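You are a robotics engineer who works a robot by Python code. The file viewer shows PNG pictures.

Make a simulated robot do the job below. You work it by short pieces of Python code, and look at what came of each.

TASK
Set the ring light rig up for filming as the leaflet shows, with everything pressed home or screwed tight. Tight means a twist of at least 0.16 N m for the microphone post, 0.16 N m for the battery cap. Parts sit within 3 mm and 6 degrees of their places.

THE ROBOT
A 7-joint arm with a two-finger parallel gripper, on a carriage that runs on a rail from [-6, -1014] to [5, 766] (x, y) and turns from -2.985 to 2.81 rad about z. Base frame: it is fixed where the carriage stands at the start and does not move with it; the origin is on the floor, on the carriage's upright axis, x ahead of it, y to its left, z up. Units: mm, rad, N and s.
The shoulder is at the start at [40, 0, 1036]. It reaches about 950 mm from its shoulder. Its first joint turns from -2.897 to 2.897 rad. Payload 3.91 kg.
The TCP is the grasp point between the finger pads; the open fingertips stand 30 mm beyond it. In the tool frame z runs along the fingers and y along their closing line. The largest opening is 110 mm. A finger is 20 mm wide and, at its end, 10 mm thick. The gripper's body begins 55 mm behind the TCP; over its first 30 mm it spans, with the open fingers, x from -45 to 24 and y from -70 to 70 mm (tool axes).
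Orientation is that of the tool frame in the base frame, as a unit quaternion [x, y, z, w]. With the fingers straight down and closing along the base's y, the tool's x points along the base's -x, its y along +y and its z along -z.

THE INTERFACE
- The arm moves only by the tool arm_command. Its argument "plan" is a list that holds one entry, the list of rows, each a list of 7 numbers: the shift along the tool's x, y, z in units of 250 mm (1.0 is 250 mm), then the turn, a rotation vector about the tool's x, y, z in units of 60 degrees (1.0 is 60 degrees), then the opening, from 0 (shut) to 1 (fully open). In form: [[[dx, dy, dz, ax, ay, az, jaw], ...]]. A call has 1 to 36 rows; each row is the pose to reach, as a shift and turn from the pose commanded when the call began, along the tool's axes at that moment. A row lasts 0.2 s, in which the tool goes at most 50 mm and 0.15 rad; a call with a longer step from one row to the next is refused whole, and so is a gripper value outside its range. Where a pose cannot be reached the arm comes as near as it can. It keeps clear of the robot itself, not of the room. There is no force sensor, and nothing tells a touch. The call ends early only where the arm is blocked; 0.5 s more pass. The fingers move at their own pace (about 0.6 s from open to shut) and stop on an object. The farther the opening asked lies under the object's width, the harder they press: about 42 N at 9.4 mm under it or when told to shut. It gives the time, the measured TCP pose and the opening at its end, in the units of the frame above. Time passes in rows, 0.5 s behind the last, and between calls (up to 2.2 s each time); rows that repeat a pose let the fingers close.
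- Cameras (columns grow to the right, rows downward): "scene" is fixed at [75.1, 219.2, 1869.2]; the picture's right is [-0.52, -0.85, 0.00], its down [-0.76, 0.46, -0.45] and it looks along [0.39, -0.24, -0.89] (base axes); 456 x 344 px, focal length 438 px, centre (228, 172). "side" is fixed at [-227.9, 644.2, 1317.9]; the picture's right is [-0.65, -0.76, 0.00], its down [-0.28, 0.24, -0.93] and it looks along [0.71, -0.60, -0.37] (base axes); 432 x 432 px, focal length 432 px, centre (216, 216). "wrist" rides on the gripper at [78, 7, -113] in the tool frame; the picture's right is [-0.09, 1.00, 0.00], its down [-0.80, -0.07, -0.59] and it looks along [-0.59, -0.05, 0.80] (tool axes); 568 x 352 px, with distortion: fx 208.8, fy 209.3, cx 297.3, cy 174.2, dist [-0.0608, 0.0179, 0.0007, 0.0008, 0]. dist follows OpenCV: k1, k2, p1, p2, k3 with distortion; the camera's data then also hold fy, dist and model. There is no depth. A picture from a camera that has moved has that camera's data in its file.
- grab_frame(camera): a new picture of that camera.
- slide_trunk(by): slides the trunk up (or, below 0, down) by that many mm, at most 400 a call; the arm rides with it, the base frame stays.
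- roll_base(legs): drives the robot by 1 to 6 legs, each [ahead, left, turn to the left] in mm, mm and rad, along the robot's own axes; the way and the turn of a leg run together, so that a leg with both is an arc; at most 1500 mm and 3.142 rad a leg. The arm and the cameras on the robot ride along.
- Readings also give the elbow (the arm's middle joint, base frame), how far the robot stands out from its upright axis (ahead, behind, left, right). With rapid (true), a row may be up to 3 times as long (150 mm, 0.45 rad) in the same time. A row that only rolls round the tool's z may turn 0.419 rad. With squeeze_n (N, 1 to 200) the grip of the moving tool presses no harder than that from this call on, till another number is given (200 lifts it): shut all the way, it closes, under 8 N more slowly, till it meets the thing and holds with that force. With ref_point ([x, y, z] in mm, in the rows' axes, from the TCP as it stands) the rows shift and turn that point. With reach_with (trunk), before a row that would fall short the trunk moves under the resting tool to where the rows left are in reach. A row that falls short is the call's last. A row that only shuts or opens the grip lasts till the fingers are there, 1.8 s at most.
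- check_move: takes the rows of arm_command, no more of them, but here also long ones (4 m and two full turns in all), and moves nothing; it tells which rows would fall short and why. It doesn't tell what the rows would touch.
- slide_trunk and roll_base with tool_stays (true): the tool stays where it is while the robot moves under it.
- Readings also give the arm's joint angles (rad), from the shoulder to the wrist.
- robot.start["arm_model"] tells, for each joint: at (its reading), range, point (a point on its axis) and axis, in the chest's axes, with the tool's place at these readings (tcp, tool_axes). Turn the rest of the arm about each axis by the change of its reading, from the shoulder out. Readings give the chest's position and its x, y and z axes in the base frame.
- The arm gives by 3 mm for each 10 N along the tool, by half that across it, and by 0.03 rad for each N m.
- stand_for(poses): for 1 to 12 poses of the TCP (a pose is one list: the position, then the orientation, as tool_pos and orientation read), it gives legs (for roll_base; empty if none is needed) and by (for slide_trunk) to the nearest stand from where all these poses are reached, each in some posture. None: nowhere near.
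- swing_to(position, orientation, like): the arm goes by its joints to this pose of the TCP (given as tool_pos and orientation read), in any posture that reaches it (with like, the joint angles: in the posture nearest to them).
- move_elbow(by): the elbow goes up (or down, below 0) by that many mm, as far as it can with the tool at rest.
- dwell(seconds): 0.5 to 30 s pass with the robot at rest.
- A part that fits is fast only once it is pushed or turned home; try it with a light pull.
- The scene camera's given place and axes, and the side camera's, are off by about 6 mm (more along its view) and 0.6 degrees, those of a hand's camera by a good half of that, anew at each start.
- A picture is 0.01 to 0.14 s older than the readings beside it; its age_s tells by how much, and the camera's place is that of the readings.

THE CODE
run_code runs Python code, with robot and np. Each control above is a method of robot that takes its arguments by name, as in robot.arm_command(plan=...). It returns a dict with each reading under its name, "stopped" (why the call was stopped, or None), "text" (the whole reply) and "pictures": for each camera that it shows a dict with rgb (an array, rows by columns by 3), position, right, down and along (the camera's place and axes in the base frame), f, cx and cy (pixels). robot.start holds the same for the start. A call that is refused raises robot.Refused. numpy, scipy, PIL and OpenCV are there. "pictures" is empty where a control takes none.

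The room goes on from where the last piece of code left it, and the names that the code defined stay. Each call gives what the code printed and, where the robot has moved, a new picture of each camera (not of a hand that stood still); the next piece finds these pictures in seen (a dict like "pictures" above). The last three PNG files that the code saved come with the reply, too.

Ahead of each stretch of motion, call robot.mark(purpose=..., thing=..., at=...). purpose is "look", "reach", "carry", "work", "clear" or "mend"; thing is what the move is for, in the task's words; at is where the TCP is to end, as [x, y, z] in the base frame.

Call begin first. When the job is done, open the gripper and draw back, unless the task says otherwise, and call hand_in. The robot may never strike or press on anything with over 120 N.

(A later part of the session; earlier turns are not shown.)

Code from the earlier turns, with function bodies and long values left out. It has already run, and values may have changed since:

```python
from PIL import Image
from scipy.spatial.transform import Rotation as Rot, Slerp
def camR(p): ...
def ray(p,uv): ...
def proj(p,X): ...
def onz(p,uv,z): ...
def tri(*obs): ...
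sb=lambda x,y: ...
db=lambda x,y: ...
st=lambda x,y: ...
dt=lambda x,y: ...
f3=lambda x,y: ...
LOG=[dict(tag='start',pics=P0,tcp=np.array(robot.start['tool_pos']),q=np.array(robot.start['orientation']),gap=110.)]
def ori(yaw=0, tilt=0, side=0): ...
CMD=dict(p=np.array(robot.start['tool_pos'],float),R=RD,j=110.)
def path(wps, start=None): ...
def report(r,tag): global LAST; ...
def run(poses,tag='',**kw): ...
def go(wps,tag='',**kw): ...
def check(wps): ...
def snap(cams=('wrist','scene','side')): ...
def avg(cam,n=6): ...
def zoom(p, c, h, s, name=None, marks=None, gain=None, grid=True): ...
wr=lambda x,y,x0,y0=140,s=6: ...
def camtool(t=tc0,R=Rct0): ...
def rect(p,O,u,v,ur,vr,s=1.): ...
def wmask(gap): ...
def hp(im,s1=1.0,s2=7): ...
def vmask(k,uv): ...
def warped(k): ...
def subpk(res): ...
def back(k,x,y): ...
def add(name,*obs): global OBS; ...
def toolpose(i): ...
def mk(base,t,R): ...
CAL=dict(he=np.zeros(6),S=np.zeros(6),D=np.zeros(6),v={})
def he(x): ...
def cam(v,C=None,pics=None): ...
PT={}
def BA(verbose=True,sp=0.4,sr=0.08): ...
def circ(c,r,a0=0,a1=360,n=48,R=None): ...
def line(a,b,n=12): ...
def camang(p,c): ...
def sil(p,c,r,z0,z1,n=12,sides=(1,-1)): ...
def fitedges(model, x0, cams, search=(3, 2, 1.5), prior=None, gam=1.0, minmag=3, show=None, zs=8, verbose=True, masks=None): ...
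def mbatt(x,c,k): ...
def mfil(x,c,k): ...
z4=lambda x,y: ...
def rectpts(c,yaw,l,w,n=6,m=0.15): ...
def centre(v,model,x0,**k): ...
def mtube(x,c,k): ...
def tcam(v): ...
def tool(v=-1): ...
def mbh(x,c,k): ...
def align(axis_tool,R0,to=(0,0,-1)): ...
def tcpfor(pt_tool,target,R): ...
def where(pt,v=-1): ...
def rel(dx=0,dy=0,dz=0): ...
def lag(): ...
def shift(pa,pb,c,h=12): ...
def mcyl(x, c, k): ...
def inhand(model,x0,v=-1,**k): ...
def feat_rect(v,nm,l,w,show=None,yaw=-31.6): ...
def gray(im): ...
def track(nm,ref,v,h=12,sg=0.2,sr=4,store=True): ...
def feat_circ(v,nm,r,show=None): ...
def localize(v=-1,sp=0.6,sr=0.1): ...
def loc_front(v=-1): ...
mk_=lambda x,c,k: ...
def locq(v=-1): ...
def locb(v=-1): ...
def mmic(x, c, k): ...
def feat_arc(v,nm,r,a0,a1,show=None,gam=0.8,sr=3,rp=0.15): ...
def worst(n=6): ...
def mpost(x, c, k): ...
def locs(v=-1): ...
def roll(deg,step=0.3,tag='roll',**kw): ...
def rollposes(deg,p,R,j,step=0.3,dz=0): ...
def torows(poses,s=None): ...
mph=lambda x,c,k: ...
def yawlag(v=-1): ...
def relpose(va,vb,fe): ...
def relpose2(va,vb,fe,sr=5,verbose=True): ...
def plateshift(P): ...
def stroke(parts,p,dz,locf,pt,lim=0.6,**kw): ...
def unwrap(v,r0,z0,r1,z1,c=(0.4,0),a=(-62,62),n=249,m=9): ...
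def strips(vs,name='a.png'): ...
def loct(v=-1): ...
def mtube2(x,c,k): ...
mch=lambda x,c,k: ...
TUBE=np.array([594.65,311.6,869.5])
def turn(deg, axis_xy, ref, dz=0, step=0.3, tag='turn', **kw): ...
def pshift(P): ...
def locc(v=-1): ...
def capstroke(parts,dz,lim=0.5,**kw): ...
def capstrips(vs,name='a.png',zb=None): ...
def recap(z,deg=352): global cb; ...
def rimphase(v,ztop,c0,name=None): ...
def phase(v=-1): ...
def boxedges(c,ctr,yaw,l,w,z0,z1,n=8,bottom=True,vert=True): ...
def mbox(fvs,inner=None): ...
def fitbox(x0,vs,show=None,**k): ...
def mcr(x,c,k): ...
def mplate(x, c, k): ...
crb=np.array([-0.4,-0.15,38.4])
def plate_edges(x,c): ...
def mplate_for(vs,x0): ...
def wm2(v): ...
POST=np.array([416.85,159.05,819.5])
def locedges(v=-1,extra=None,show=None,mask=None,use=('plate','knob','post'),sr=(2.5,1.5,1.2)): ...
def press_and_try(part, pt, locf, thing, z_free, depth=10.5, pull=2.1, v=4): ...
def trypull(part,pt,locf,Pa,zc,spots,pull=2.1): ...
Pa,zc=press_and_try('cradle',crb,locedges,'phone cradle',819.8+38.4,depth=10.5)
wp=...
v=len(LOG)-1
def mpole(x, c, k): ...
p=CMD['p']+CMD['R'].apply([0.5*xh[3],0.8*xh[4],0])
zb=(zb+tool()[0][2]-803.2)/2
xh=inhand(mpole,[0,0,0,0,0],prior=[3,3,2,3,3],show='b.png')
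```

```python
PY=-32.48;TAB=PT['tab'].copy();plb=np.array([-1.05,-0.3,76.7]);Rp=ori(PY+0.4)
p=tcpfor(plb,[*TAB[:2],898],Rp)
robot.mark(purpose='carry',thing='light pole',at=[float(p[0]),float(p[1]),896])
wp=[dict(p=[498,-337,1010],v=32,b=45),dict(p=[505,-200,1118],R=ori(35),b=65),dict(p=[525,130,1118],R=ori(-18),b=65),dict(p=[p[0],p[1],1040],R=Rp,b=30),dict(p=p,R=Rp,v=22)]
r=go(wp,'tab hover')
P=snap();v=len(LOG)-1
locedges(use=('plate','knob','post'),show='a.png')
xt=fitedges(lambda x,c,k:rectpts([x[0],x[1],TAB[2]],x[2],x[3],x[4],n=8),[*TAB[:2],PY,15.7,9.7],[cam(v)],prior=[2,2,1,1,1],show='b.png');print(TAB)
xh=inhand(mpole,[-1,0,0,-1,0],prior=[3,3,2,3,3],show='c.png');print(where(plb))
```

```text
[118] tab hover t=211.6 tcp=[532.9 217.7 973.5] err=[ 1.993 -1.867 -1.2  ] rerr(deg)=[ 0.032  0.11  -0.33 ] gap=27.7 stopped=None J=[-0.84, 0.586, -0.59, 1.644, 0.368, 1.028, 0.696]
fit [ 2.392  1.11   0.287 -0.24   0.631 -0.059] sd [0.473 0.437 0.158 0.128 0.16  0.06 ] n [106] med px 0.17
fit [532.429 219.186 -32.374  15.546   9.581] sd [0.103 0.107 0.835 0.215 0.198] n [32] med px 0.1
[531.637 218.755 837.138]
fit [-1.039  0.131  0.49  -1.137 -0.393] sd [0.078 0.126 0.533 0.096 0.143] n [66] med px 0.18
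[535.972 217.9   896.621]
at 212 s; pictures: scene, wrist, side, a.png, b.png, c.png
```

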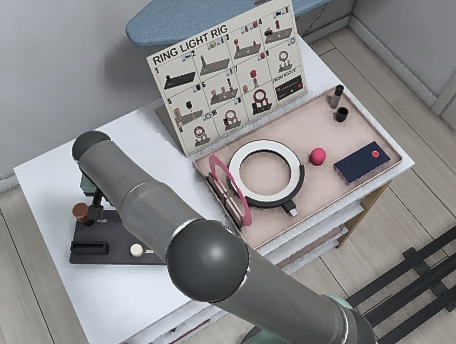

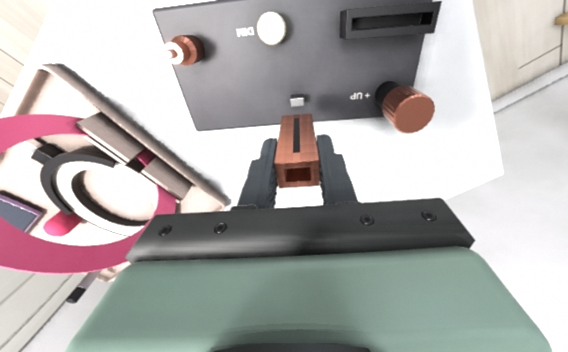

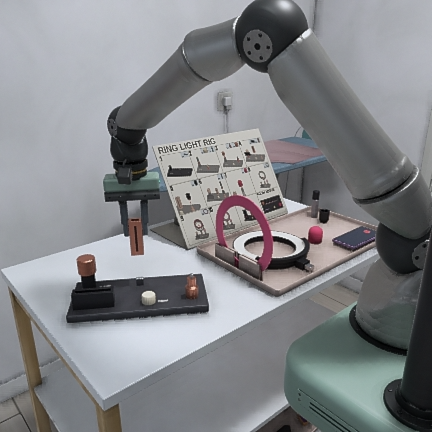

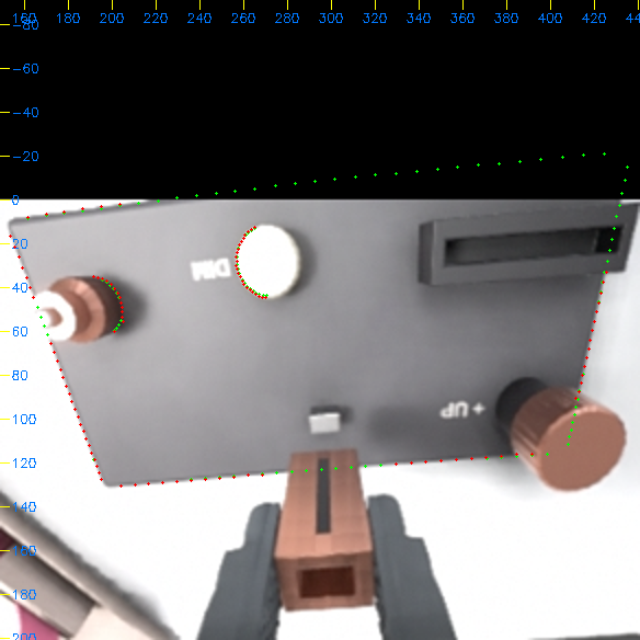

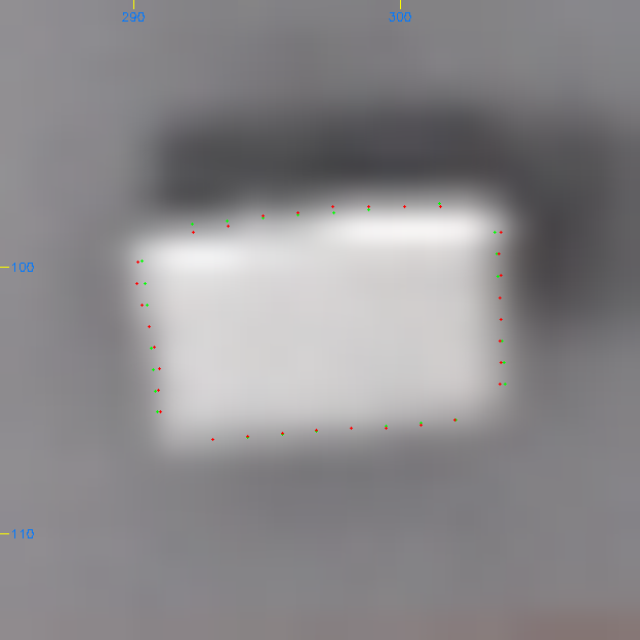

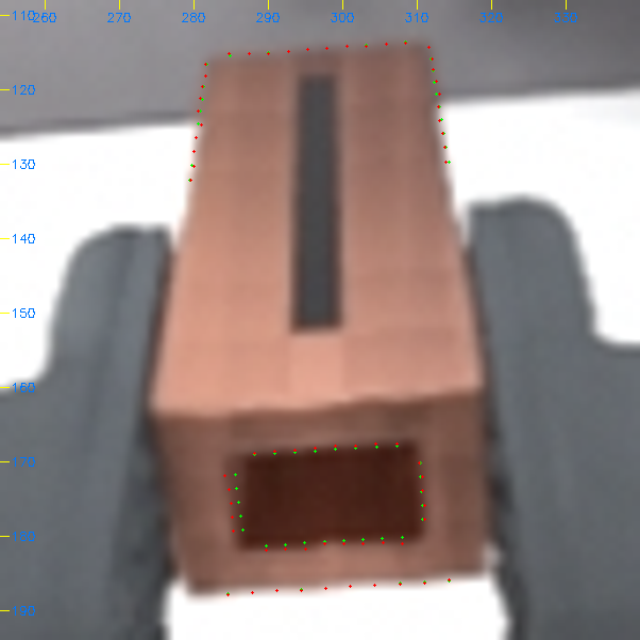

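```python
v=118;CAL['v'].pop(v)
print(feat_rect(v,'tab',15.6,9.6,yaw=PY),track('+',7,v,5),track('DIM',19,v,(10,11)),feat_arc(v,'knob',13.15,0,350,gam=1.5));localize(v);print(where(plb))
c=cam(v)
print('cap',fitedges(lambda x,c,k:[circ([x[0],x[1],892.5],x[2],camang(c,TUBE)+90,camang(c,TUBE)+270,30)],[594.65,311.6,19.3],[c],prior=[2,2,0.3]))
def locp(v=-1):
    if v<0:v+=len(LOG)
    c=cam(v)
    if proj(c,PT['DIM'])[1]>12: track('DIM',118,v,(10,11))
    if proj(c,PT['knob'])[1]>22: feat_arc(v,'knob',13.15,0,350,gam=1.5)
    track('+',118,v,5);localize(v)
e=where(plb)-(CMD['p']+CMD['R'].apply(plb));print(e)
p=tcpfor(plb,TAB+[0,0,3],Rp)-0.4*e
r=go([dict(p=p+[0,0,15],v=20,b=3),dict(p=p,v=6)],'tab tip')
P=snap();locp();print(where(plb),where([-1,0.1,-3.3]),tool()[1].as_euler('zyx',degrees=True))
```

```text
[531.441 218.739 -32.417  15.487   9.563] (array([ 0.021, -0.358]), 0.98) (array([-0.254, -0.188]), 0.96) [457.509 242.279  13.722]
loc 118 [ 0.281  0.112 -0.239  0.008 -0.003  0.034] res [-0.5  0.2  0.2 -0.9  0.  -0.2  0.4  1. ]
[534.711 217.235 896.093]
fit [594.361 311.663  19.149] sd [0.186 0.115 0.128] n [30] med px 0.1
cap [594.361 311.663  19.149]
[ 3.074 -1.52  -1.907]
[119] tab tip t=212.9 tcp=[528.7 219.8 918.3] err=[-0.977 -0.375  0.699] rerr(deg)=[ 0.032  0.11  -0.188] gap=27.7 stopped=None J=[-0.817, 0.649, -0.546, 1.705, 0.412, 0.906, 0.667]
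loc 119 [ 0.378 -0.485 -0.368 -0.009 -0.002 -0.053] res [ 0.3 -1.2 -0.1  1.6 -0.4  0. ]
[530.423 218.391 840.827] [530.87  218.79  920.826] [-147.782   -0.198  179.976]
at 213 s; pictures: scene, wrist, side
```

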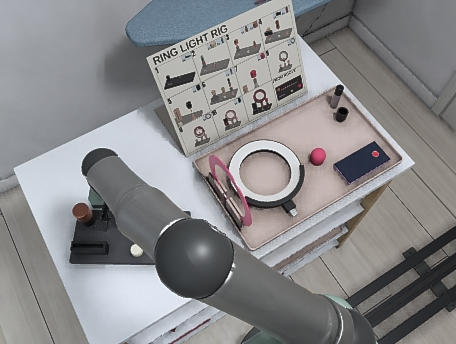

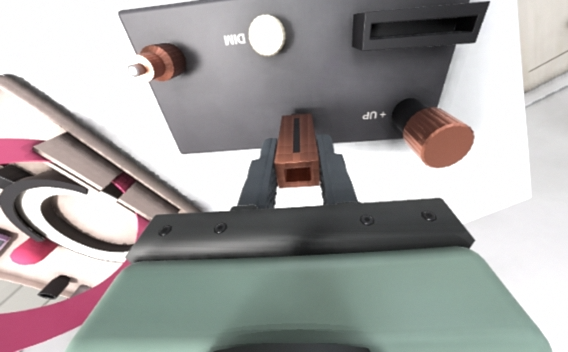

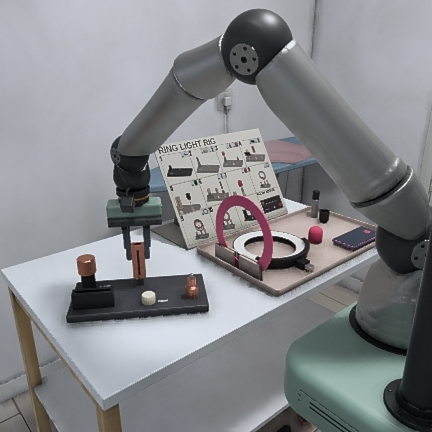

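```python
r=go([dict(p=rel(1.0,0.35,-1.5),v=3),dict(p=rel(1.0,0.35,-8.5),v=2.4)],'tab on')
P=snap();locp();print(where(plb),lag())
if where(plb)[2]<834.5:
    r=go([dict(p=[*CMD['p'][:2],819.6+76.7+1],v=4)],'tab down')
    P=snap();locp();print(where(plb),lag())
```

```text
[120] tab on t=214.0 tcp=[530.9 220.9 908.4] err=[ 0.223  0.375 -0.701] rerr(deg)=[ 0.032  0.11  -0.188] gap=27.7 stopped=None J=[-0.81, 0.667, -0.536, 1.705, 0.421, 0.89, 0.661]
loc 120 [ 0.302 -0.259 -0.209 -0.008  0.023 -0.002] res [-0.3 -0.9  0.3  1.8 -0.1 -0.3]
[531.899 219.223 831.406] [ 0.223  0.375 -0.701]
[121] tab down t=214.9 tcp=[531.2 220.6 897.7] err=[0.523 0.075 0.4  ] rerr(deg)=[ 0.032  0.11  -0.188] gap=27.7 stopped=None J=[-0.803, 0.684, -0.525, 1.709, 0.429, 0.867, 0.653]
loc 121 [ 0.1   -0.023 -0.79  -0.007  0.025 -0.016] res [ 0.1 -0.8  0.2  1.3 -0.3 -0.4]
[532.129 219.256 820.159] [0.523 0.075 0.4  ]
at 215 s; pictures: scene, wrist, side
```

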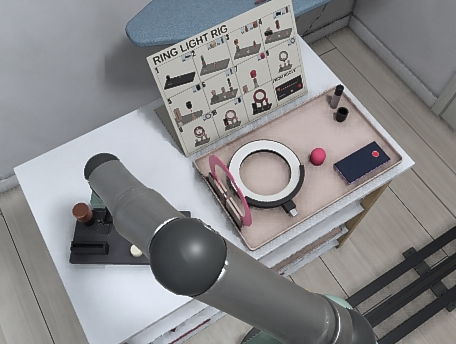

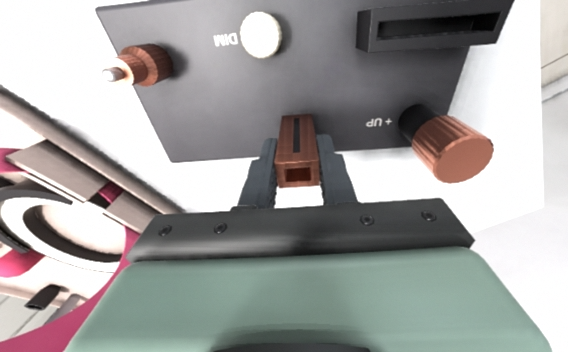

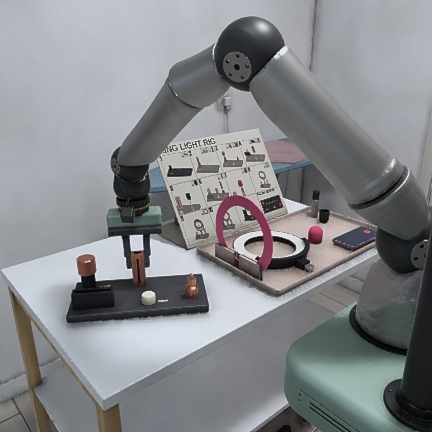

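```python
CMD_xy=CMD['p'][:2].copy()
Pa,zc=press_and_try('pole',plb,locp,'light pole',819.5+76.7,depth=10.5)
P=trypull('pole',plb,locp,Pa,zc,[((378,123),14),((298,175),(20,12))])
```

```text
[122] pole press t=215.8 tcp=[529.7 219.7 896.4] err=[-0.977 -0.825 10.7  ] rerr(deg)=[ 0.032  0.11  -0.188] gap=27.7 stopped=None J=[-0.799, 0.689, -0.522, 1.709, 0.431, 0.864, 0.653]
loc 122 [ 1.17   0.217 -0.696  0.008 -0.012 -0.053] res [ 0.3 -0.8  0.3  1.3 -0.3 -0.2]
   pressed [531.934 219.071 819.114] lag 10.1
[123] pole pull t=216.6 tcp=[529.7 219.8 896.4] err=[-0.977 -0.725 -1.516] rerr(deg)=[ 0.032  0.11  -0.188] gap=27.7 stopped=None J=[-0.799, 0.682, -0.522, 1.714, 0.429, 0.862, 0.654]
loc 123 [ 1.183  0.155 -0.71  -0.001 -0.003 -0.055] res [ 0.1 -0.8  0.6  1.4 -0.4 -0.2]
   pulled [531.921 219.077 819.1  ] rise -0.01 [array([0.024, 0.018]), array([-0.005, -0.011])]
at 217 s; pictures: scene, wrist, side
```

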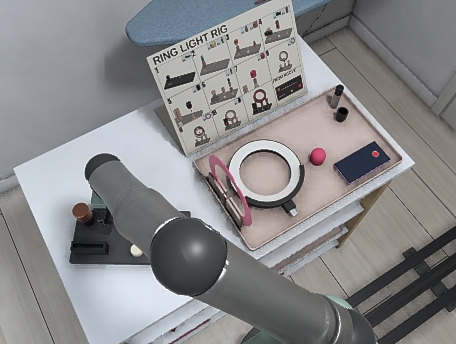

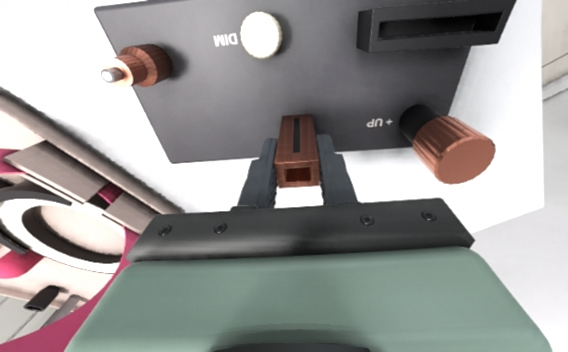

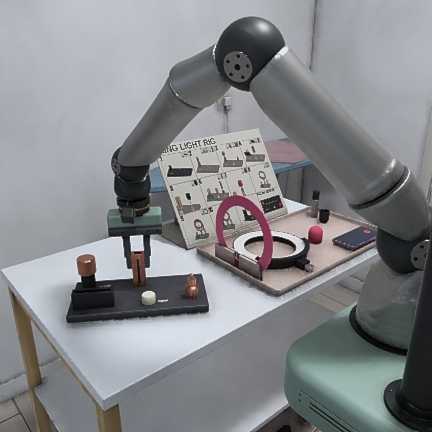

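```python
POLE=np.array([531.8,218.9,899.4])
robot.mark(purpose='clear',thing='light pole',at=[531,220,960])
r=go([dict(p=rel(0,0,-1.5),j=46,hold=1),dict(p=rel(0,0,62),v=28)],'pole release')
robot.mark(purpose='reach',thing='microphone holder',at=[510.3,-434.2,852])
wp=[dict(p=[528,160,1065],R=ori(-26),b=55),dict(p=[512,-340,1072],R=ori(-4),j=48,b=80),dict(p=[510.3,-434.2,990],R=ori(0),b=30),dict(p=[510.3,-434.2,925],v=22)]
r=go(wp,'holder hover')
P=snap();v=len(LOG)-1
def mhold(x,c,k): # x,y,ztop,r,rin
    a=camang(c,[x[0],x[1],0]);return [circ(x[:3],x[3],a+95,a+265,20),circ(x[:3],x[4],0,345,24)]+sil(c,x,x[3],820,x[2]-2,6)
x=fitedges(mhold,[510.3,-434.2,842.9,15.8,11.5],[cam(v)],prior=[2,2,0.05,0.3,1],show='a.png',gam=0.7);print(tool()[0])
zoom(LOG[117]['pics']['wrist'],(150,62),(120,60),6,'b.png',gain=0.6)
```

```text
[124] pole release t=218.1 tcp=[531.1 221.  960.1] err=[0.423 0.475 0.184] rerr(deg)=[ 0.    0.   -0.33] gap=45.5 stopped=None J=[-0.843, 0.599, -0.583, 1.665, 0.379, 0.995, 0.693]
[125] holder hover t=222.4 tcp=[ 510.4 -435.1  925.4] err=[ 0.1 -0.9  0.4] rerr(deg)=[ 0.     0.115 -0.115] gap=47.9 stopped=None J=[0.428, 0.897, -0.578, 1.237, 0.487, 1.145, -1.03]
fit [ 510.842 -434.691  842.9     15.918   11.712] sd [0.122 0.082 0.05  0.1   0.091] n [55] med px 0.2
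[ 510.228 -435.227  924.467]
at 222 s; pictures: scene, wrist, side, a.png, b.png
```

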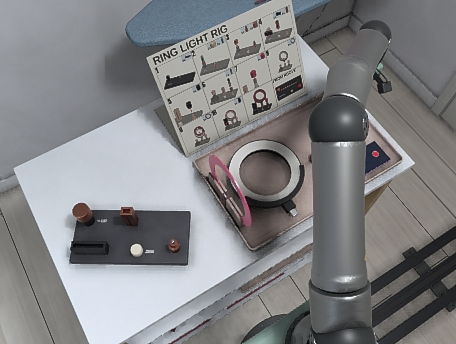

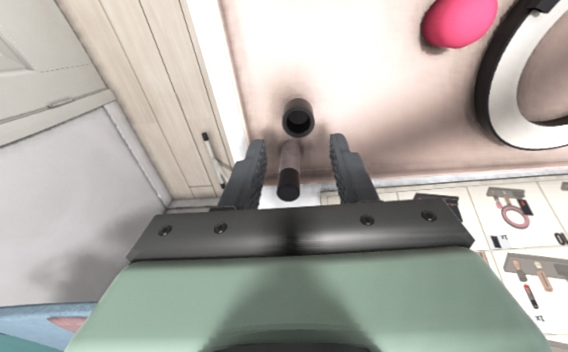

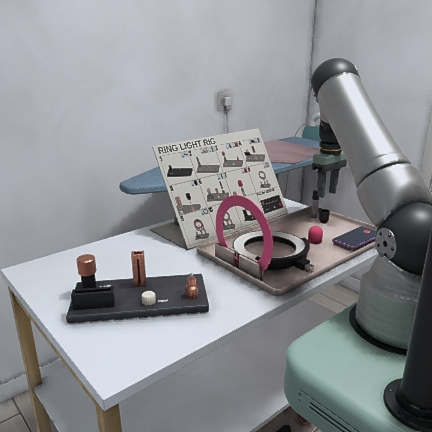

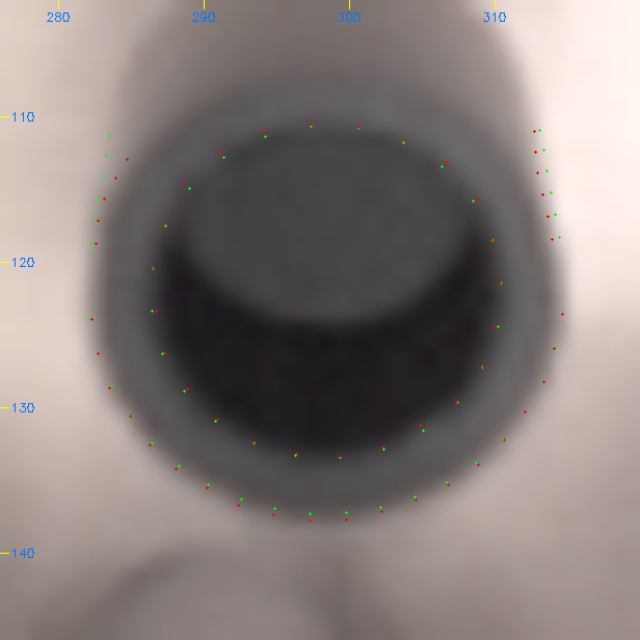

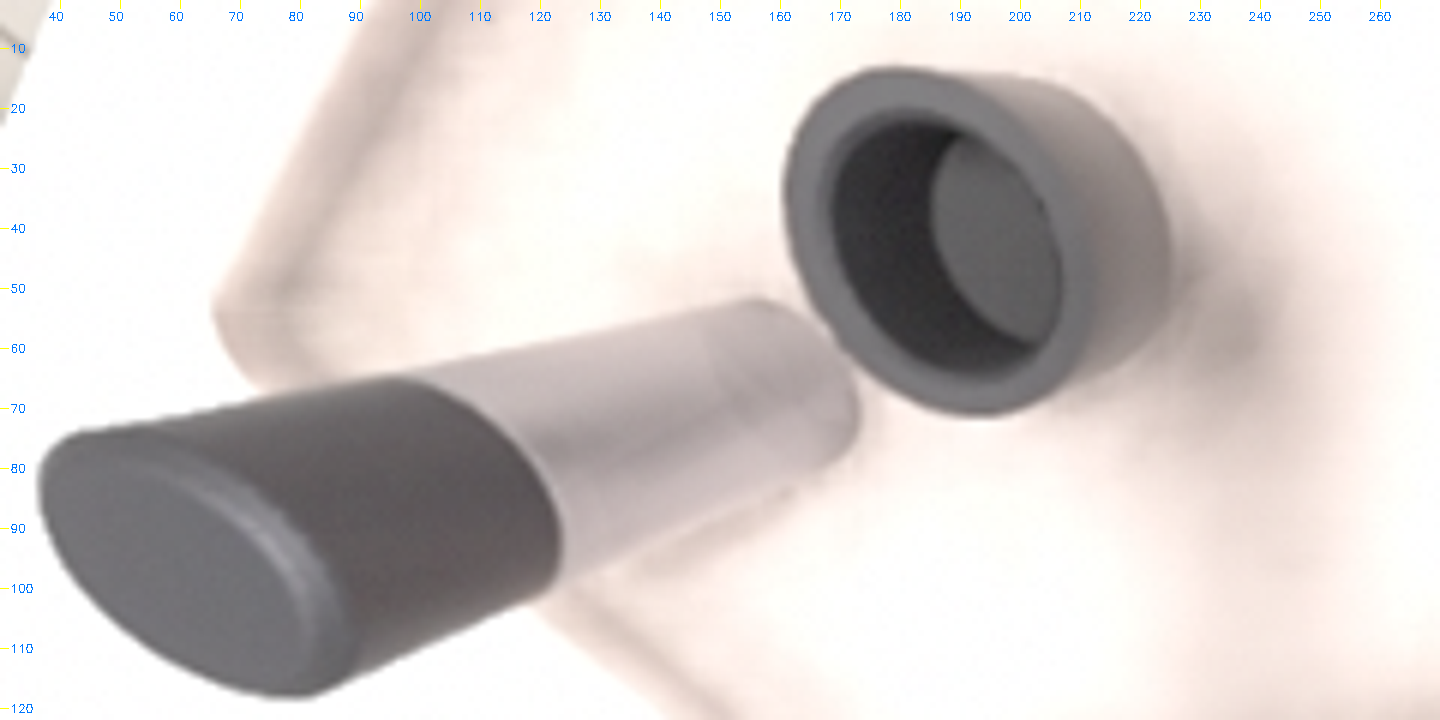

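```python
r=go([dict(p=[510.6,-434.2,875],v=20,b=5),dict(p=[510.6,-434.2,850],v=10)],'holder pre')
P=snap();v=len(LOG)-1;zb=tool()[0][2]-803.2
def mhh(x,c,k): # top x,y ; low x,y
    zt=zb-39.7
    return [circ([x[0],x[1],zt],15.85,115,245,20),circ([x[0],x[1],zt],11.7,0,345,24),circ([x[2],x[3],x[4]],15.85,-65,65,20)]
xh=inhand(mhh,[0,0,0,0,zb-12],prior=[3,3,3,3,4],show='a.png',gam=0.7,search=(4,3,2,1.5));print(zb)
p=CMD['p']+CMD['R'].apply([0.5*xh[0],0.8*xh[1],0])
r=run([(p,CMD['R'],40),(p,CMD['R'],0)],'holder grip')
P=snap();zb=(zb+tool()[0][2]-803.2)/2;print(zb)
xh=inhand(mhh,[0,0,0,0,xh[4]],prior=[3,3,3,3,4],show='b.png',gam=0.7)
```

```text
[126] holder pre t=223.7 tcp=[ 509.9 -433.   849.2] err=[-0.7  1.2 -0.8] rerr(deg)=[-0.115  0.115 -0.115] gap=47.9 stopped=None J=[0.447, 0.986, -0.527, 1.279, 0.515, 1.009, -1.049]
fit [-1.384 -1.276 -1.939 -1.373 35.955] sd [0.087 0.091 0.922 0.159 2.222] n [62] med px 0.2
46.433468754284604
[127] holder grip t=224.7 tcp=[ 510.4 -434.5  849.8] err=[-0.892  0.721 -0.2  ] rerr(deg)=[-0.115  0.115 -0.115] gap=30.2 stopped=None J=[0.449, 0.99, -0.525, 1.271, 0.515, 1.014, -1.047]
46.57868829731234
fit [-0.112 -0.106  0.131 -0.157 34.087] sd [0.088 0.092 1.295 0.197 3.116] n [64] med px 0.19
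at 225 s; pictures: scene, wrist, side, a.png, b.png
```

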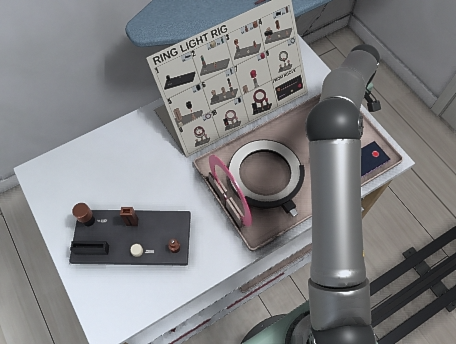

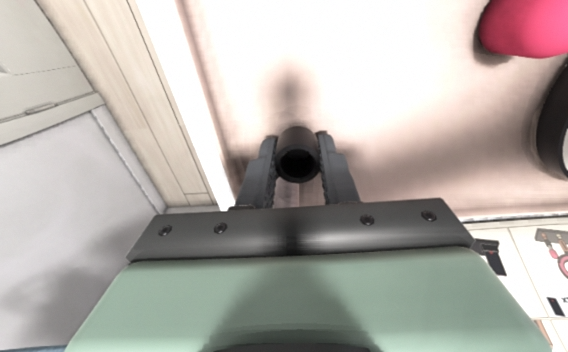

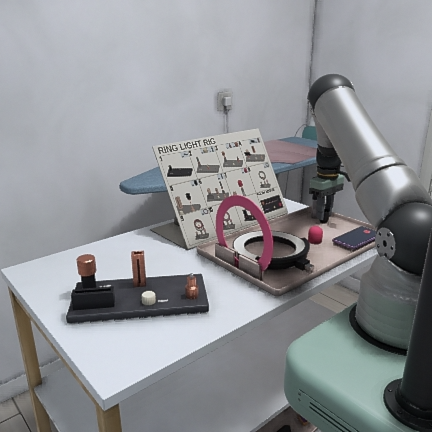

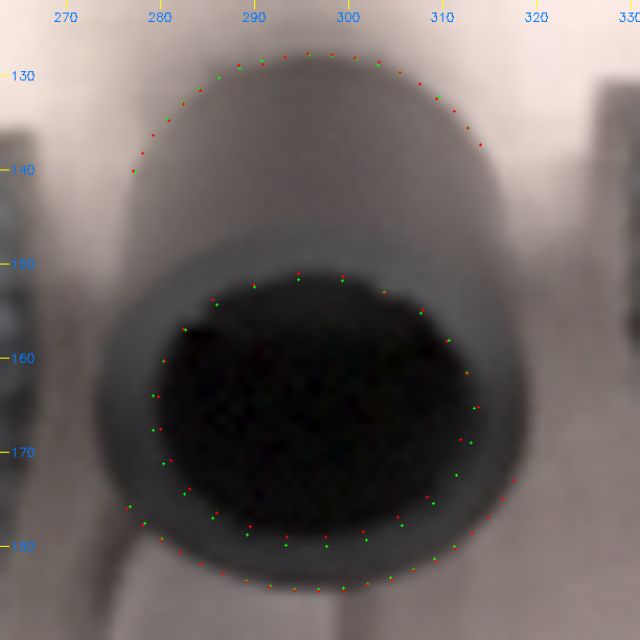

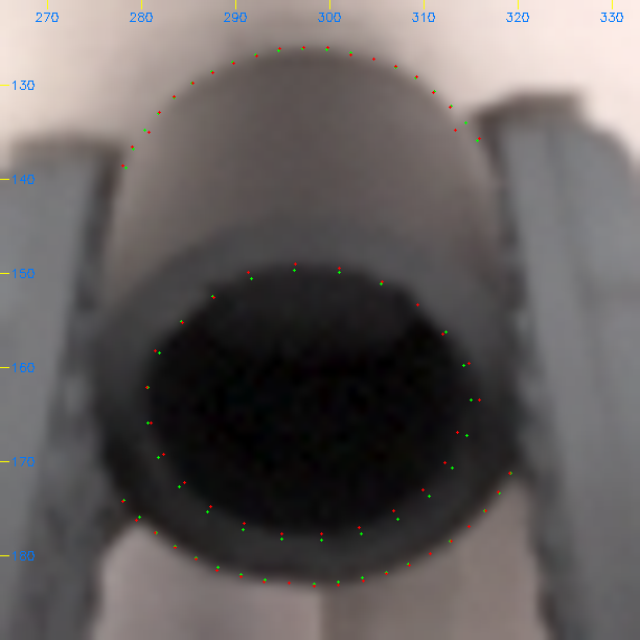

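```python
hb=np.array([-0.1,-0.1,46.6]);hlow=xh[4]
robot.mark(purpose='carry',thing='microphone holder',at=[416.8,159,910])
wp=[dict(p=[510,-434,990],v=30,b=45),dict(p=[490,-280,1090],b=70),dict(p=[425,95,1090],b=60),dict(p=[416.8,159,1030],b=25),dict(p=[416.8,159,975],v=20)]
r=go(wp,'pin2 hover')
P=snap();v=len(LOG)-1
print(track('DIM',118,v,(10,11)),feat_arc(v,'knob',13.15,80,280,gam=1.5));localize()
zoom(P['wrist'],(330,130),(80,70),7,'a.png',gain=0.7,marks=[proj(cam(-1),circ(POST,13.3)),proj(cam(-1),circ([*POST[:2],873.5],3.8))])
xh=inhand(mhh,[0,0,0,0,hlow],prior=[3,3,3,3,0.01],gam=0.7);print(where(hb))
```

```text
[128] pin2 hover t=229.5 tcp=[417.7 157.3 972.9] err=[ 0.9 -1.7 -2.1] rerr(deg)=[-0.115  0.115 -0.115] gap=30.2 stopped=None J=[-0.723, 0.241, -0.367, 2.101, 0.117, 0.822, 0.288]
(array([-0.554, -0.159]), 0.96) [456.832 242.02   13.243]
loc 128 [ 0.446  0.088  0.301  0.022 -0.029 -0.025] res [-0.  -0.6  0.1  1.3]
fit [ 0.159 -0.259  0.441 -0.155 34.087] sd [0.064 0.089 0.123 0.118 0.01 ] n [62] med px 0.11
[418.004 157.376 927.272]
at 229 s; pictures: scene, wrist, side, a.png
```

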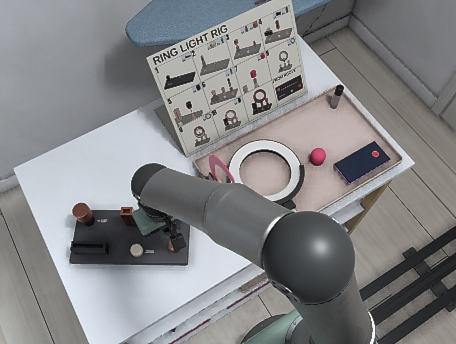

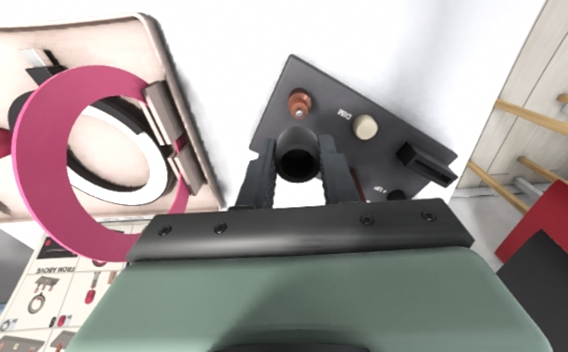

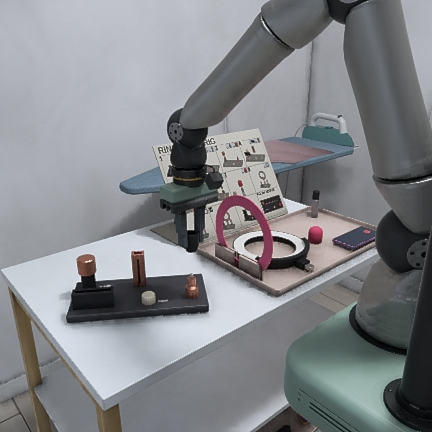

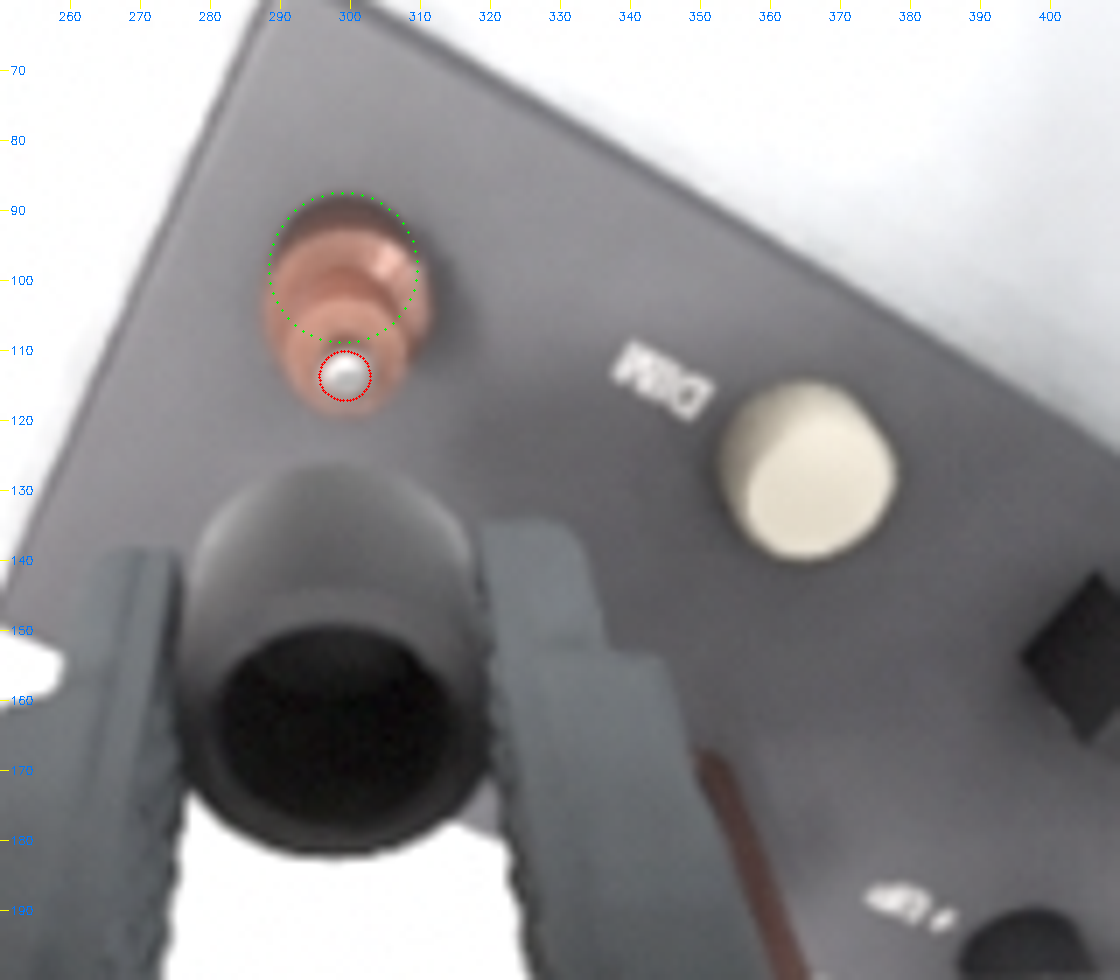

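```python
hb=np.array([0.1,-0.15,46.6]);PT['postfoot']=POST.copy();PT['postsh']=np.array([*POST[:2],843.4])
print(feat_arc(128,'postfoot',13.3,-75,75,gam=0.8,sr=2,rp=0.05),feat_arc(128,'postsh',13.2,-75,75,gam=0.8,sr=2,rp=0.05))
def locm(v=-1,sh=True):
    if v<0:v+=len(LOG)
    track('DIM',128,v,(10,11));feat_arc(v,'knob',13.15,80,280,gam=1.5)
    print('foot',feat_arc(v,'postfoot',13.3,-75,75,gam=0.8,sr=2,rp=0.05));localize(v)
p=tcpfor(hb,[*POST[:2],876.5],ori())
r=go([dict(p=p+[0,0,15],v=20,b=3),dict(p=p,v=6)],'pin2 tip')
P=snap();locm();print(where(hb))
zoom(P['wrist'],(330,130),(80,70),7,'a.png',gain=0.7,marks=[proj(cam(-1),circ(POST,13.3)),proj(cam(-1),circ(PT['postsh'],13.2))])
```

```text
[417.107 159.283  13.305] [416.623 159.502  13.215]
[129] pin2 tip t=230.8 tcp=[416.7 158.4 920.9] err=[-0.25 -0.8  -2.2 ] rerr(deg)=[-0.115  0.115 -0.115] gap=30.2 stopped=None J=[-0.689, 0.339, -0.333, 2.149, 0.173, 0.681, 0.239]
foot [416.877 159.36   13.307]
loc 129 [-0.123 -0.169  0.471  0.018  0.006 -0.015] res [ 0.  -1.1  0.4  2.2 -0.6 -0.2]
[416.935 157.72  875.152]
at 231 s; pictures: scene, wrist, side, a.png
```

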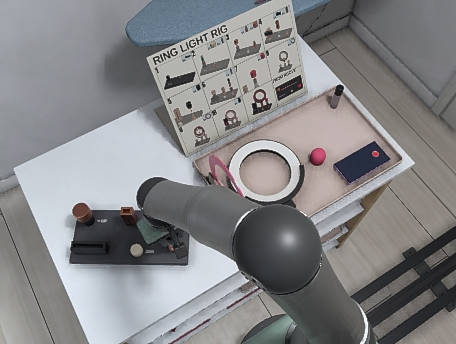

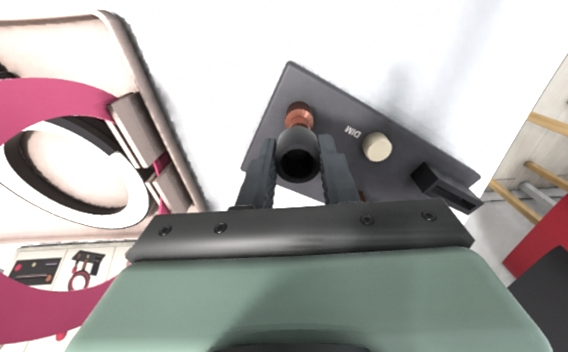

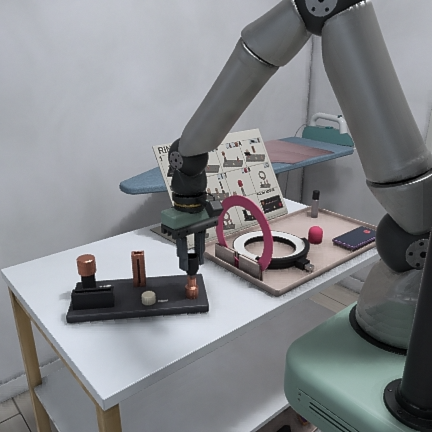

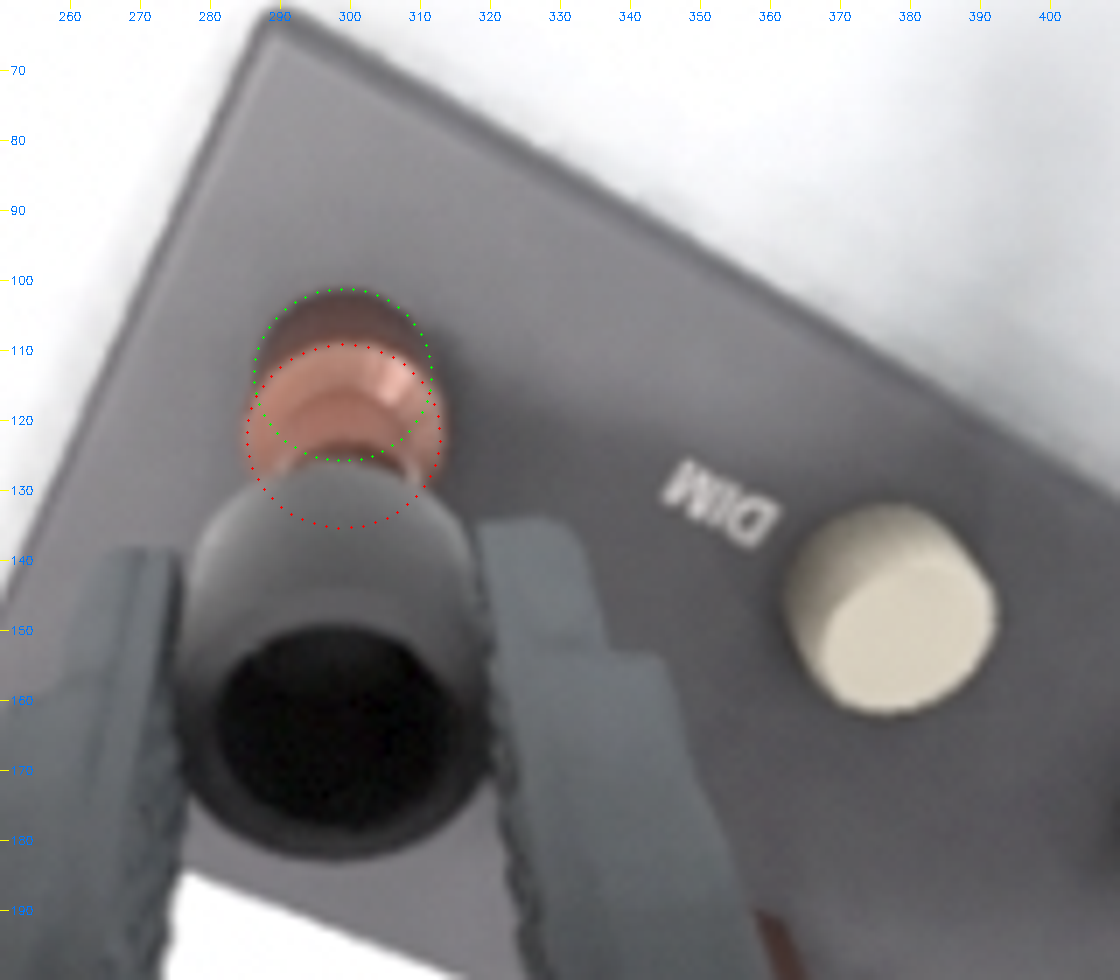

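```python
r=go([dict(p=rel(-0.1,1.3,0),v=3),dict(p=rel(-0.1,1.3,-6.5),v=2.2)],'pin2 on')
P=snap();locm();print(where(hb),lag())
```

```text
[130] pin2 on t=231.8 tcp=[417.3 160.3 916.9] err=[ 0.45 -0.2   0.3 ] rerr(deg)=[-0.115  0.115 -0.115] gap=30.2 stopped=None J=[-0.689, 0.349, -0.328, 2.15, 0.178, 0.67, 0.239]
foot [416.764 159.806  13.304]
loc 130 [-0.045 -0.578  0.457 -0.002  0.001 -0.015] res [-0.3 -1.1  0.6  2.2 -0.6 -0.1]
[416.706 159.319 870.754] [ 0.45 -0.2   0.3 ]
at 232 s; pictures: scene, wrist, side
```

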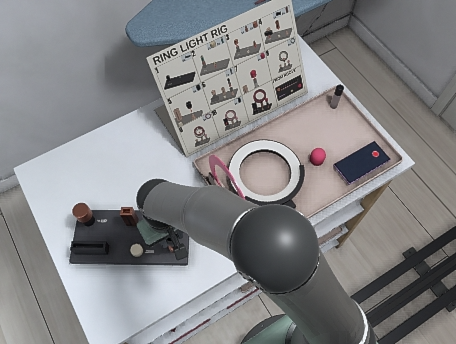

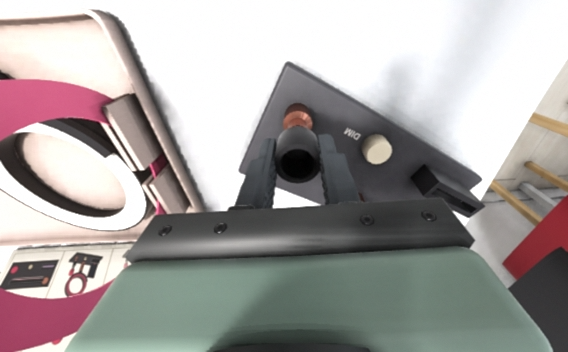

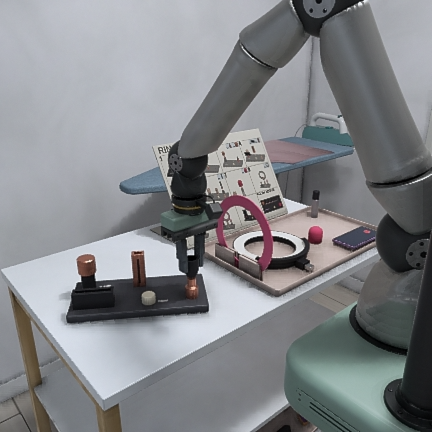

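```python
r=go([dict(p=rel(0,0,-6.5),v=2.5)],'pin2 down')
P=snap();locm();print(where(hb),lag())
```

```text
[131] pin2 down t=232.8 tcp=[418.  161.  911.3] err=[1.15 0.5  1.2 ] rerr(deg)=[-0.115  0.115  0.   ] gap=30.2 stopped=None J=[-0.684, 0.36, -0.325, 2.154, 0.183, 0.656, 0.236]
foot [417.489 159.854  13.309]
loc 131 [-0.609 -0.596  0.41   0.005  0.021 -0.016] res [-0.3 -1.3  0.8  3.  -0.8 -0.5]
[416.812 159.351 865.588] [1.15 0.5  1.2 ]
at 233 s; pictures: scene, wrist, side
```

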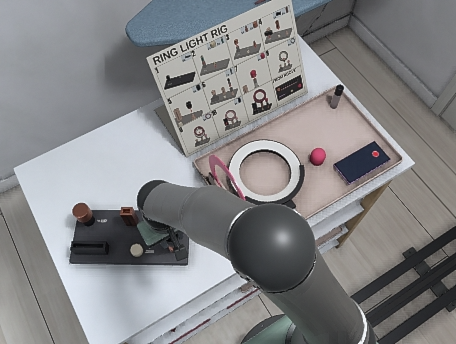

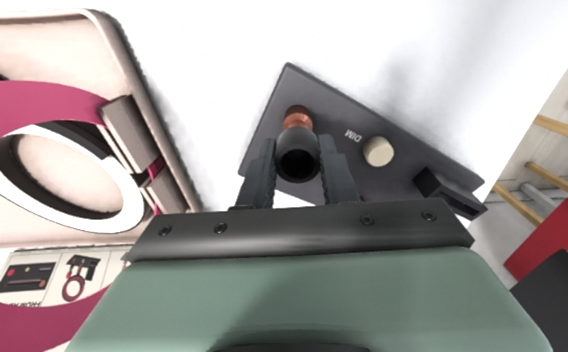

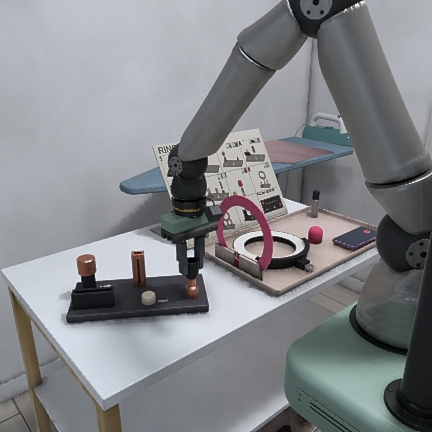

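```python
Pa,zc=press_and_try('holder',hb,locm,'microphone holder',864+46.6)
zoom(Pa['wrist'],(284,130),(180,110),4,'a.png')
```

```text
[132] holder press t=233.6 tcp=[416.7 161.2 910.1] err=[-0.15  0.7  10.  ] rerr(deg)=[-0.115  0.115  0.   ] gap=30.2 stopped=None J=[-0.682, 0.367, -0.323, 2.15, 0.183, 0.654, 0.234]
foot [416.43  160.524  13.311]
loc 132 [ 0.214 -1.193  0.789 -0.    -0.013 -0.039] res [-0.  -0.7  0.4  2.8 -1.  -0.4]
   pressed [416.921 159.442 864.12 ] lag 10.6
at 234 s; pictures: scene, wrist, side, a.png
```

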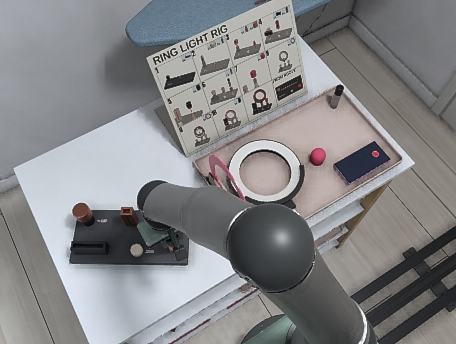

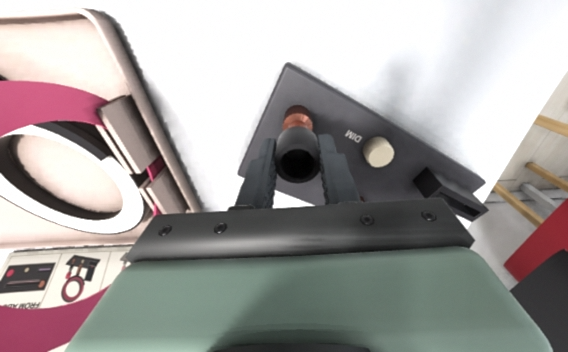

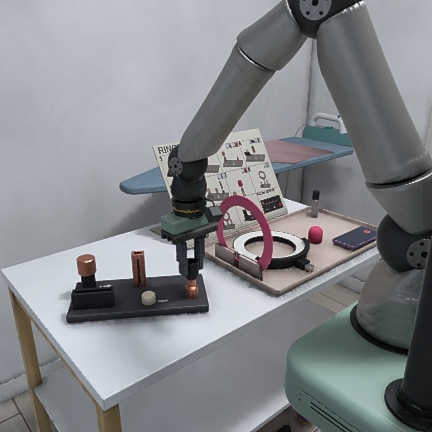

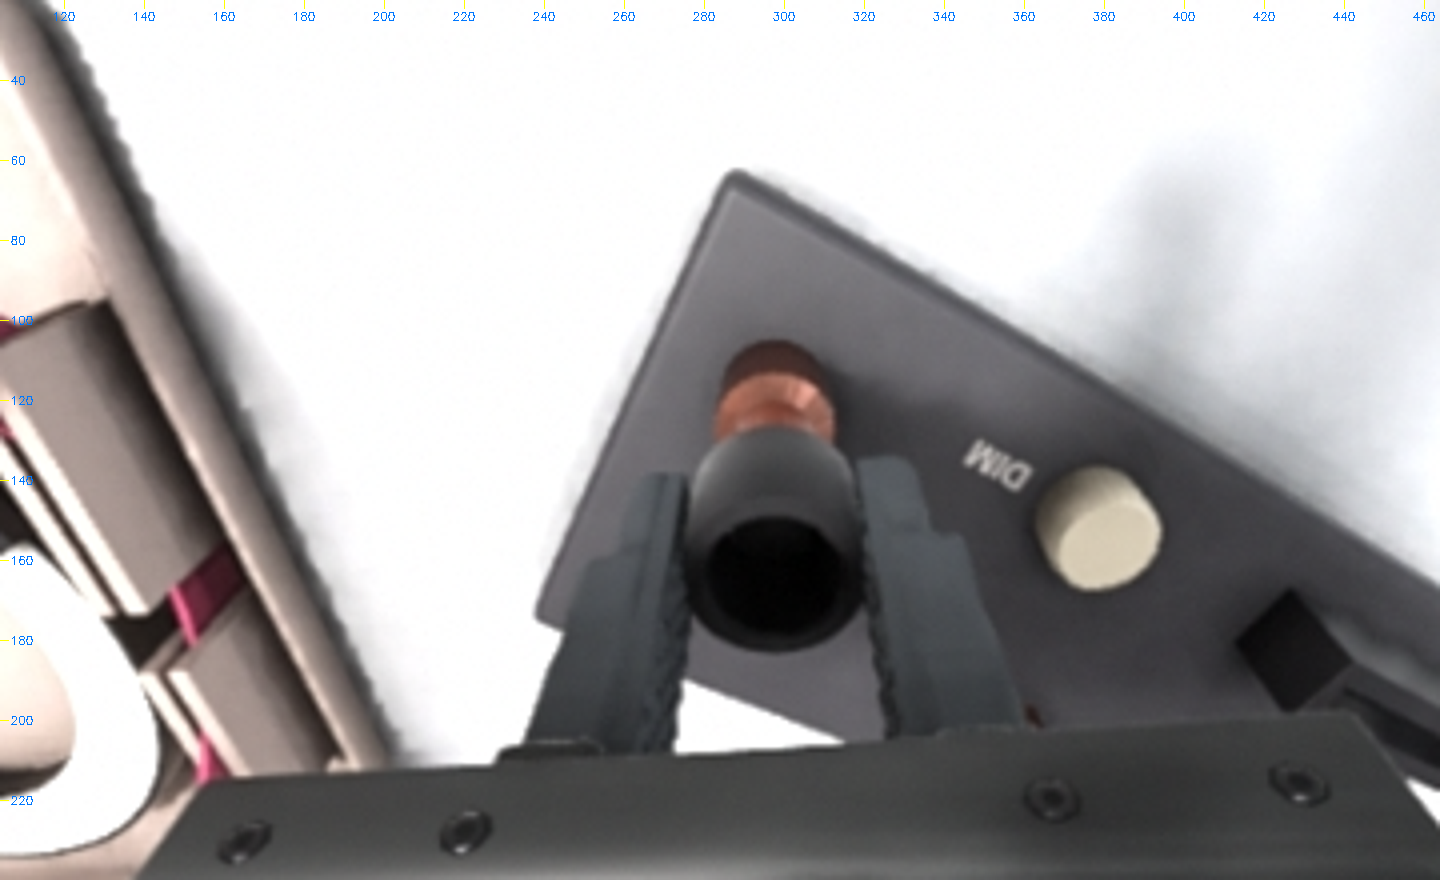

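```python
print('slip in hand',shift(LOG[131]['pics']['wrist'],Pa['wrist'],(298,165),(18,18)))
P=trypull('holder',hb,locm,Pa,zc,[((378,150),18),((298,160),(18,18))])
print(lag())
a=zoom(cam('D',pics=Pa),(192,275),30,10,gain=0.7);b=zoom(cam('D',pics=P),(192,275),30,10,gain=0.7)
Image.fromarray(np.hstack([a,b])).save('a.png')
```

```text
slip in hand [0.06  0.033 0.999]
[133] holder pull t=234.5 tcp=[416.7 161.2 910.2] err=[-0.15   0.7   -2.619] rerr(deg)=[-0.229  0.229  0.   ] gap=30.2 stopped=None J=[-0.684, 0.36, -0.323, 2.154, 0.18, 0.656, 0.237]
foot [416.368 160.384  13.313]
loc 133 [ 0.253 -1.072  0.847  0.002 -0.015 -0.04 ] res [-0.1 -0.7  0.5  3.  -1.  -0.4]
   pulled [416.834 159.429 864.235] rise 0.11 [array([-0.006,  0.074]), array([ 0.029, -0.004])]
[-0.15   0.7   -2.619]
at 235 s; pictures: scene, wrist, side, a.png
```

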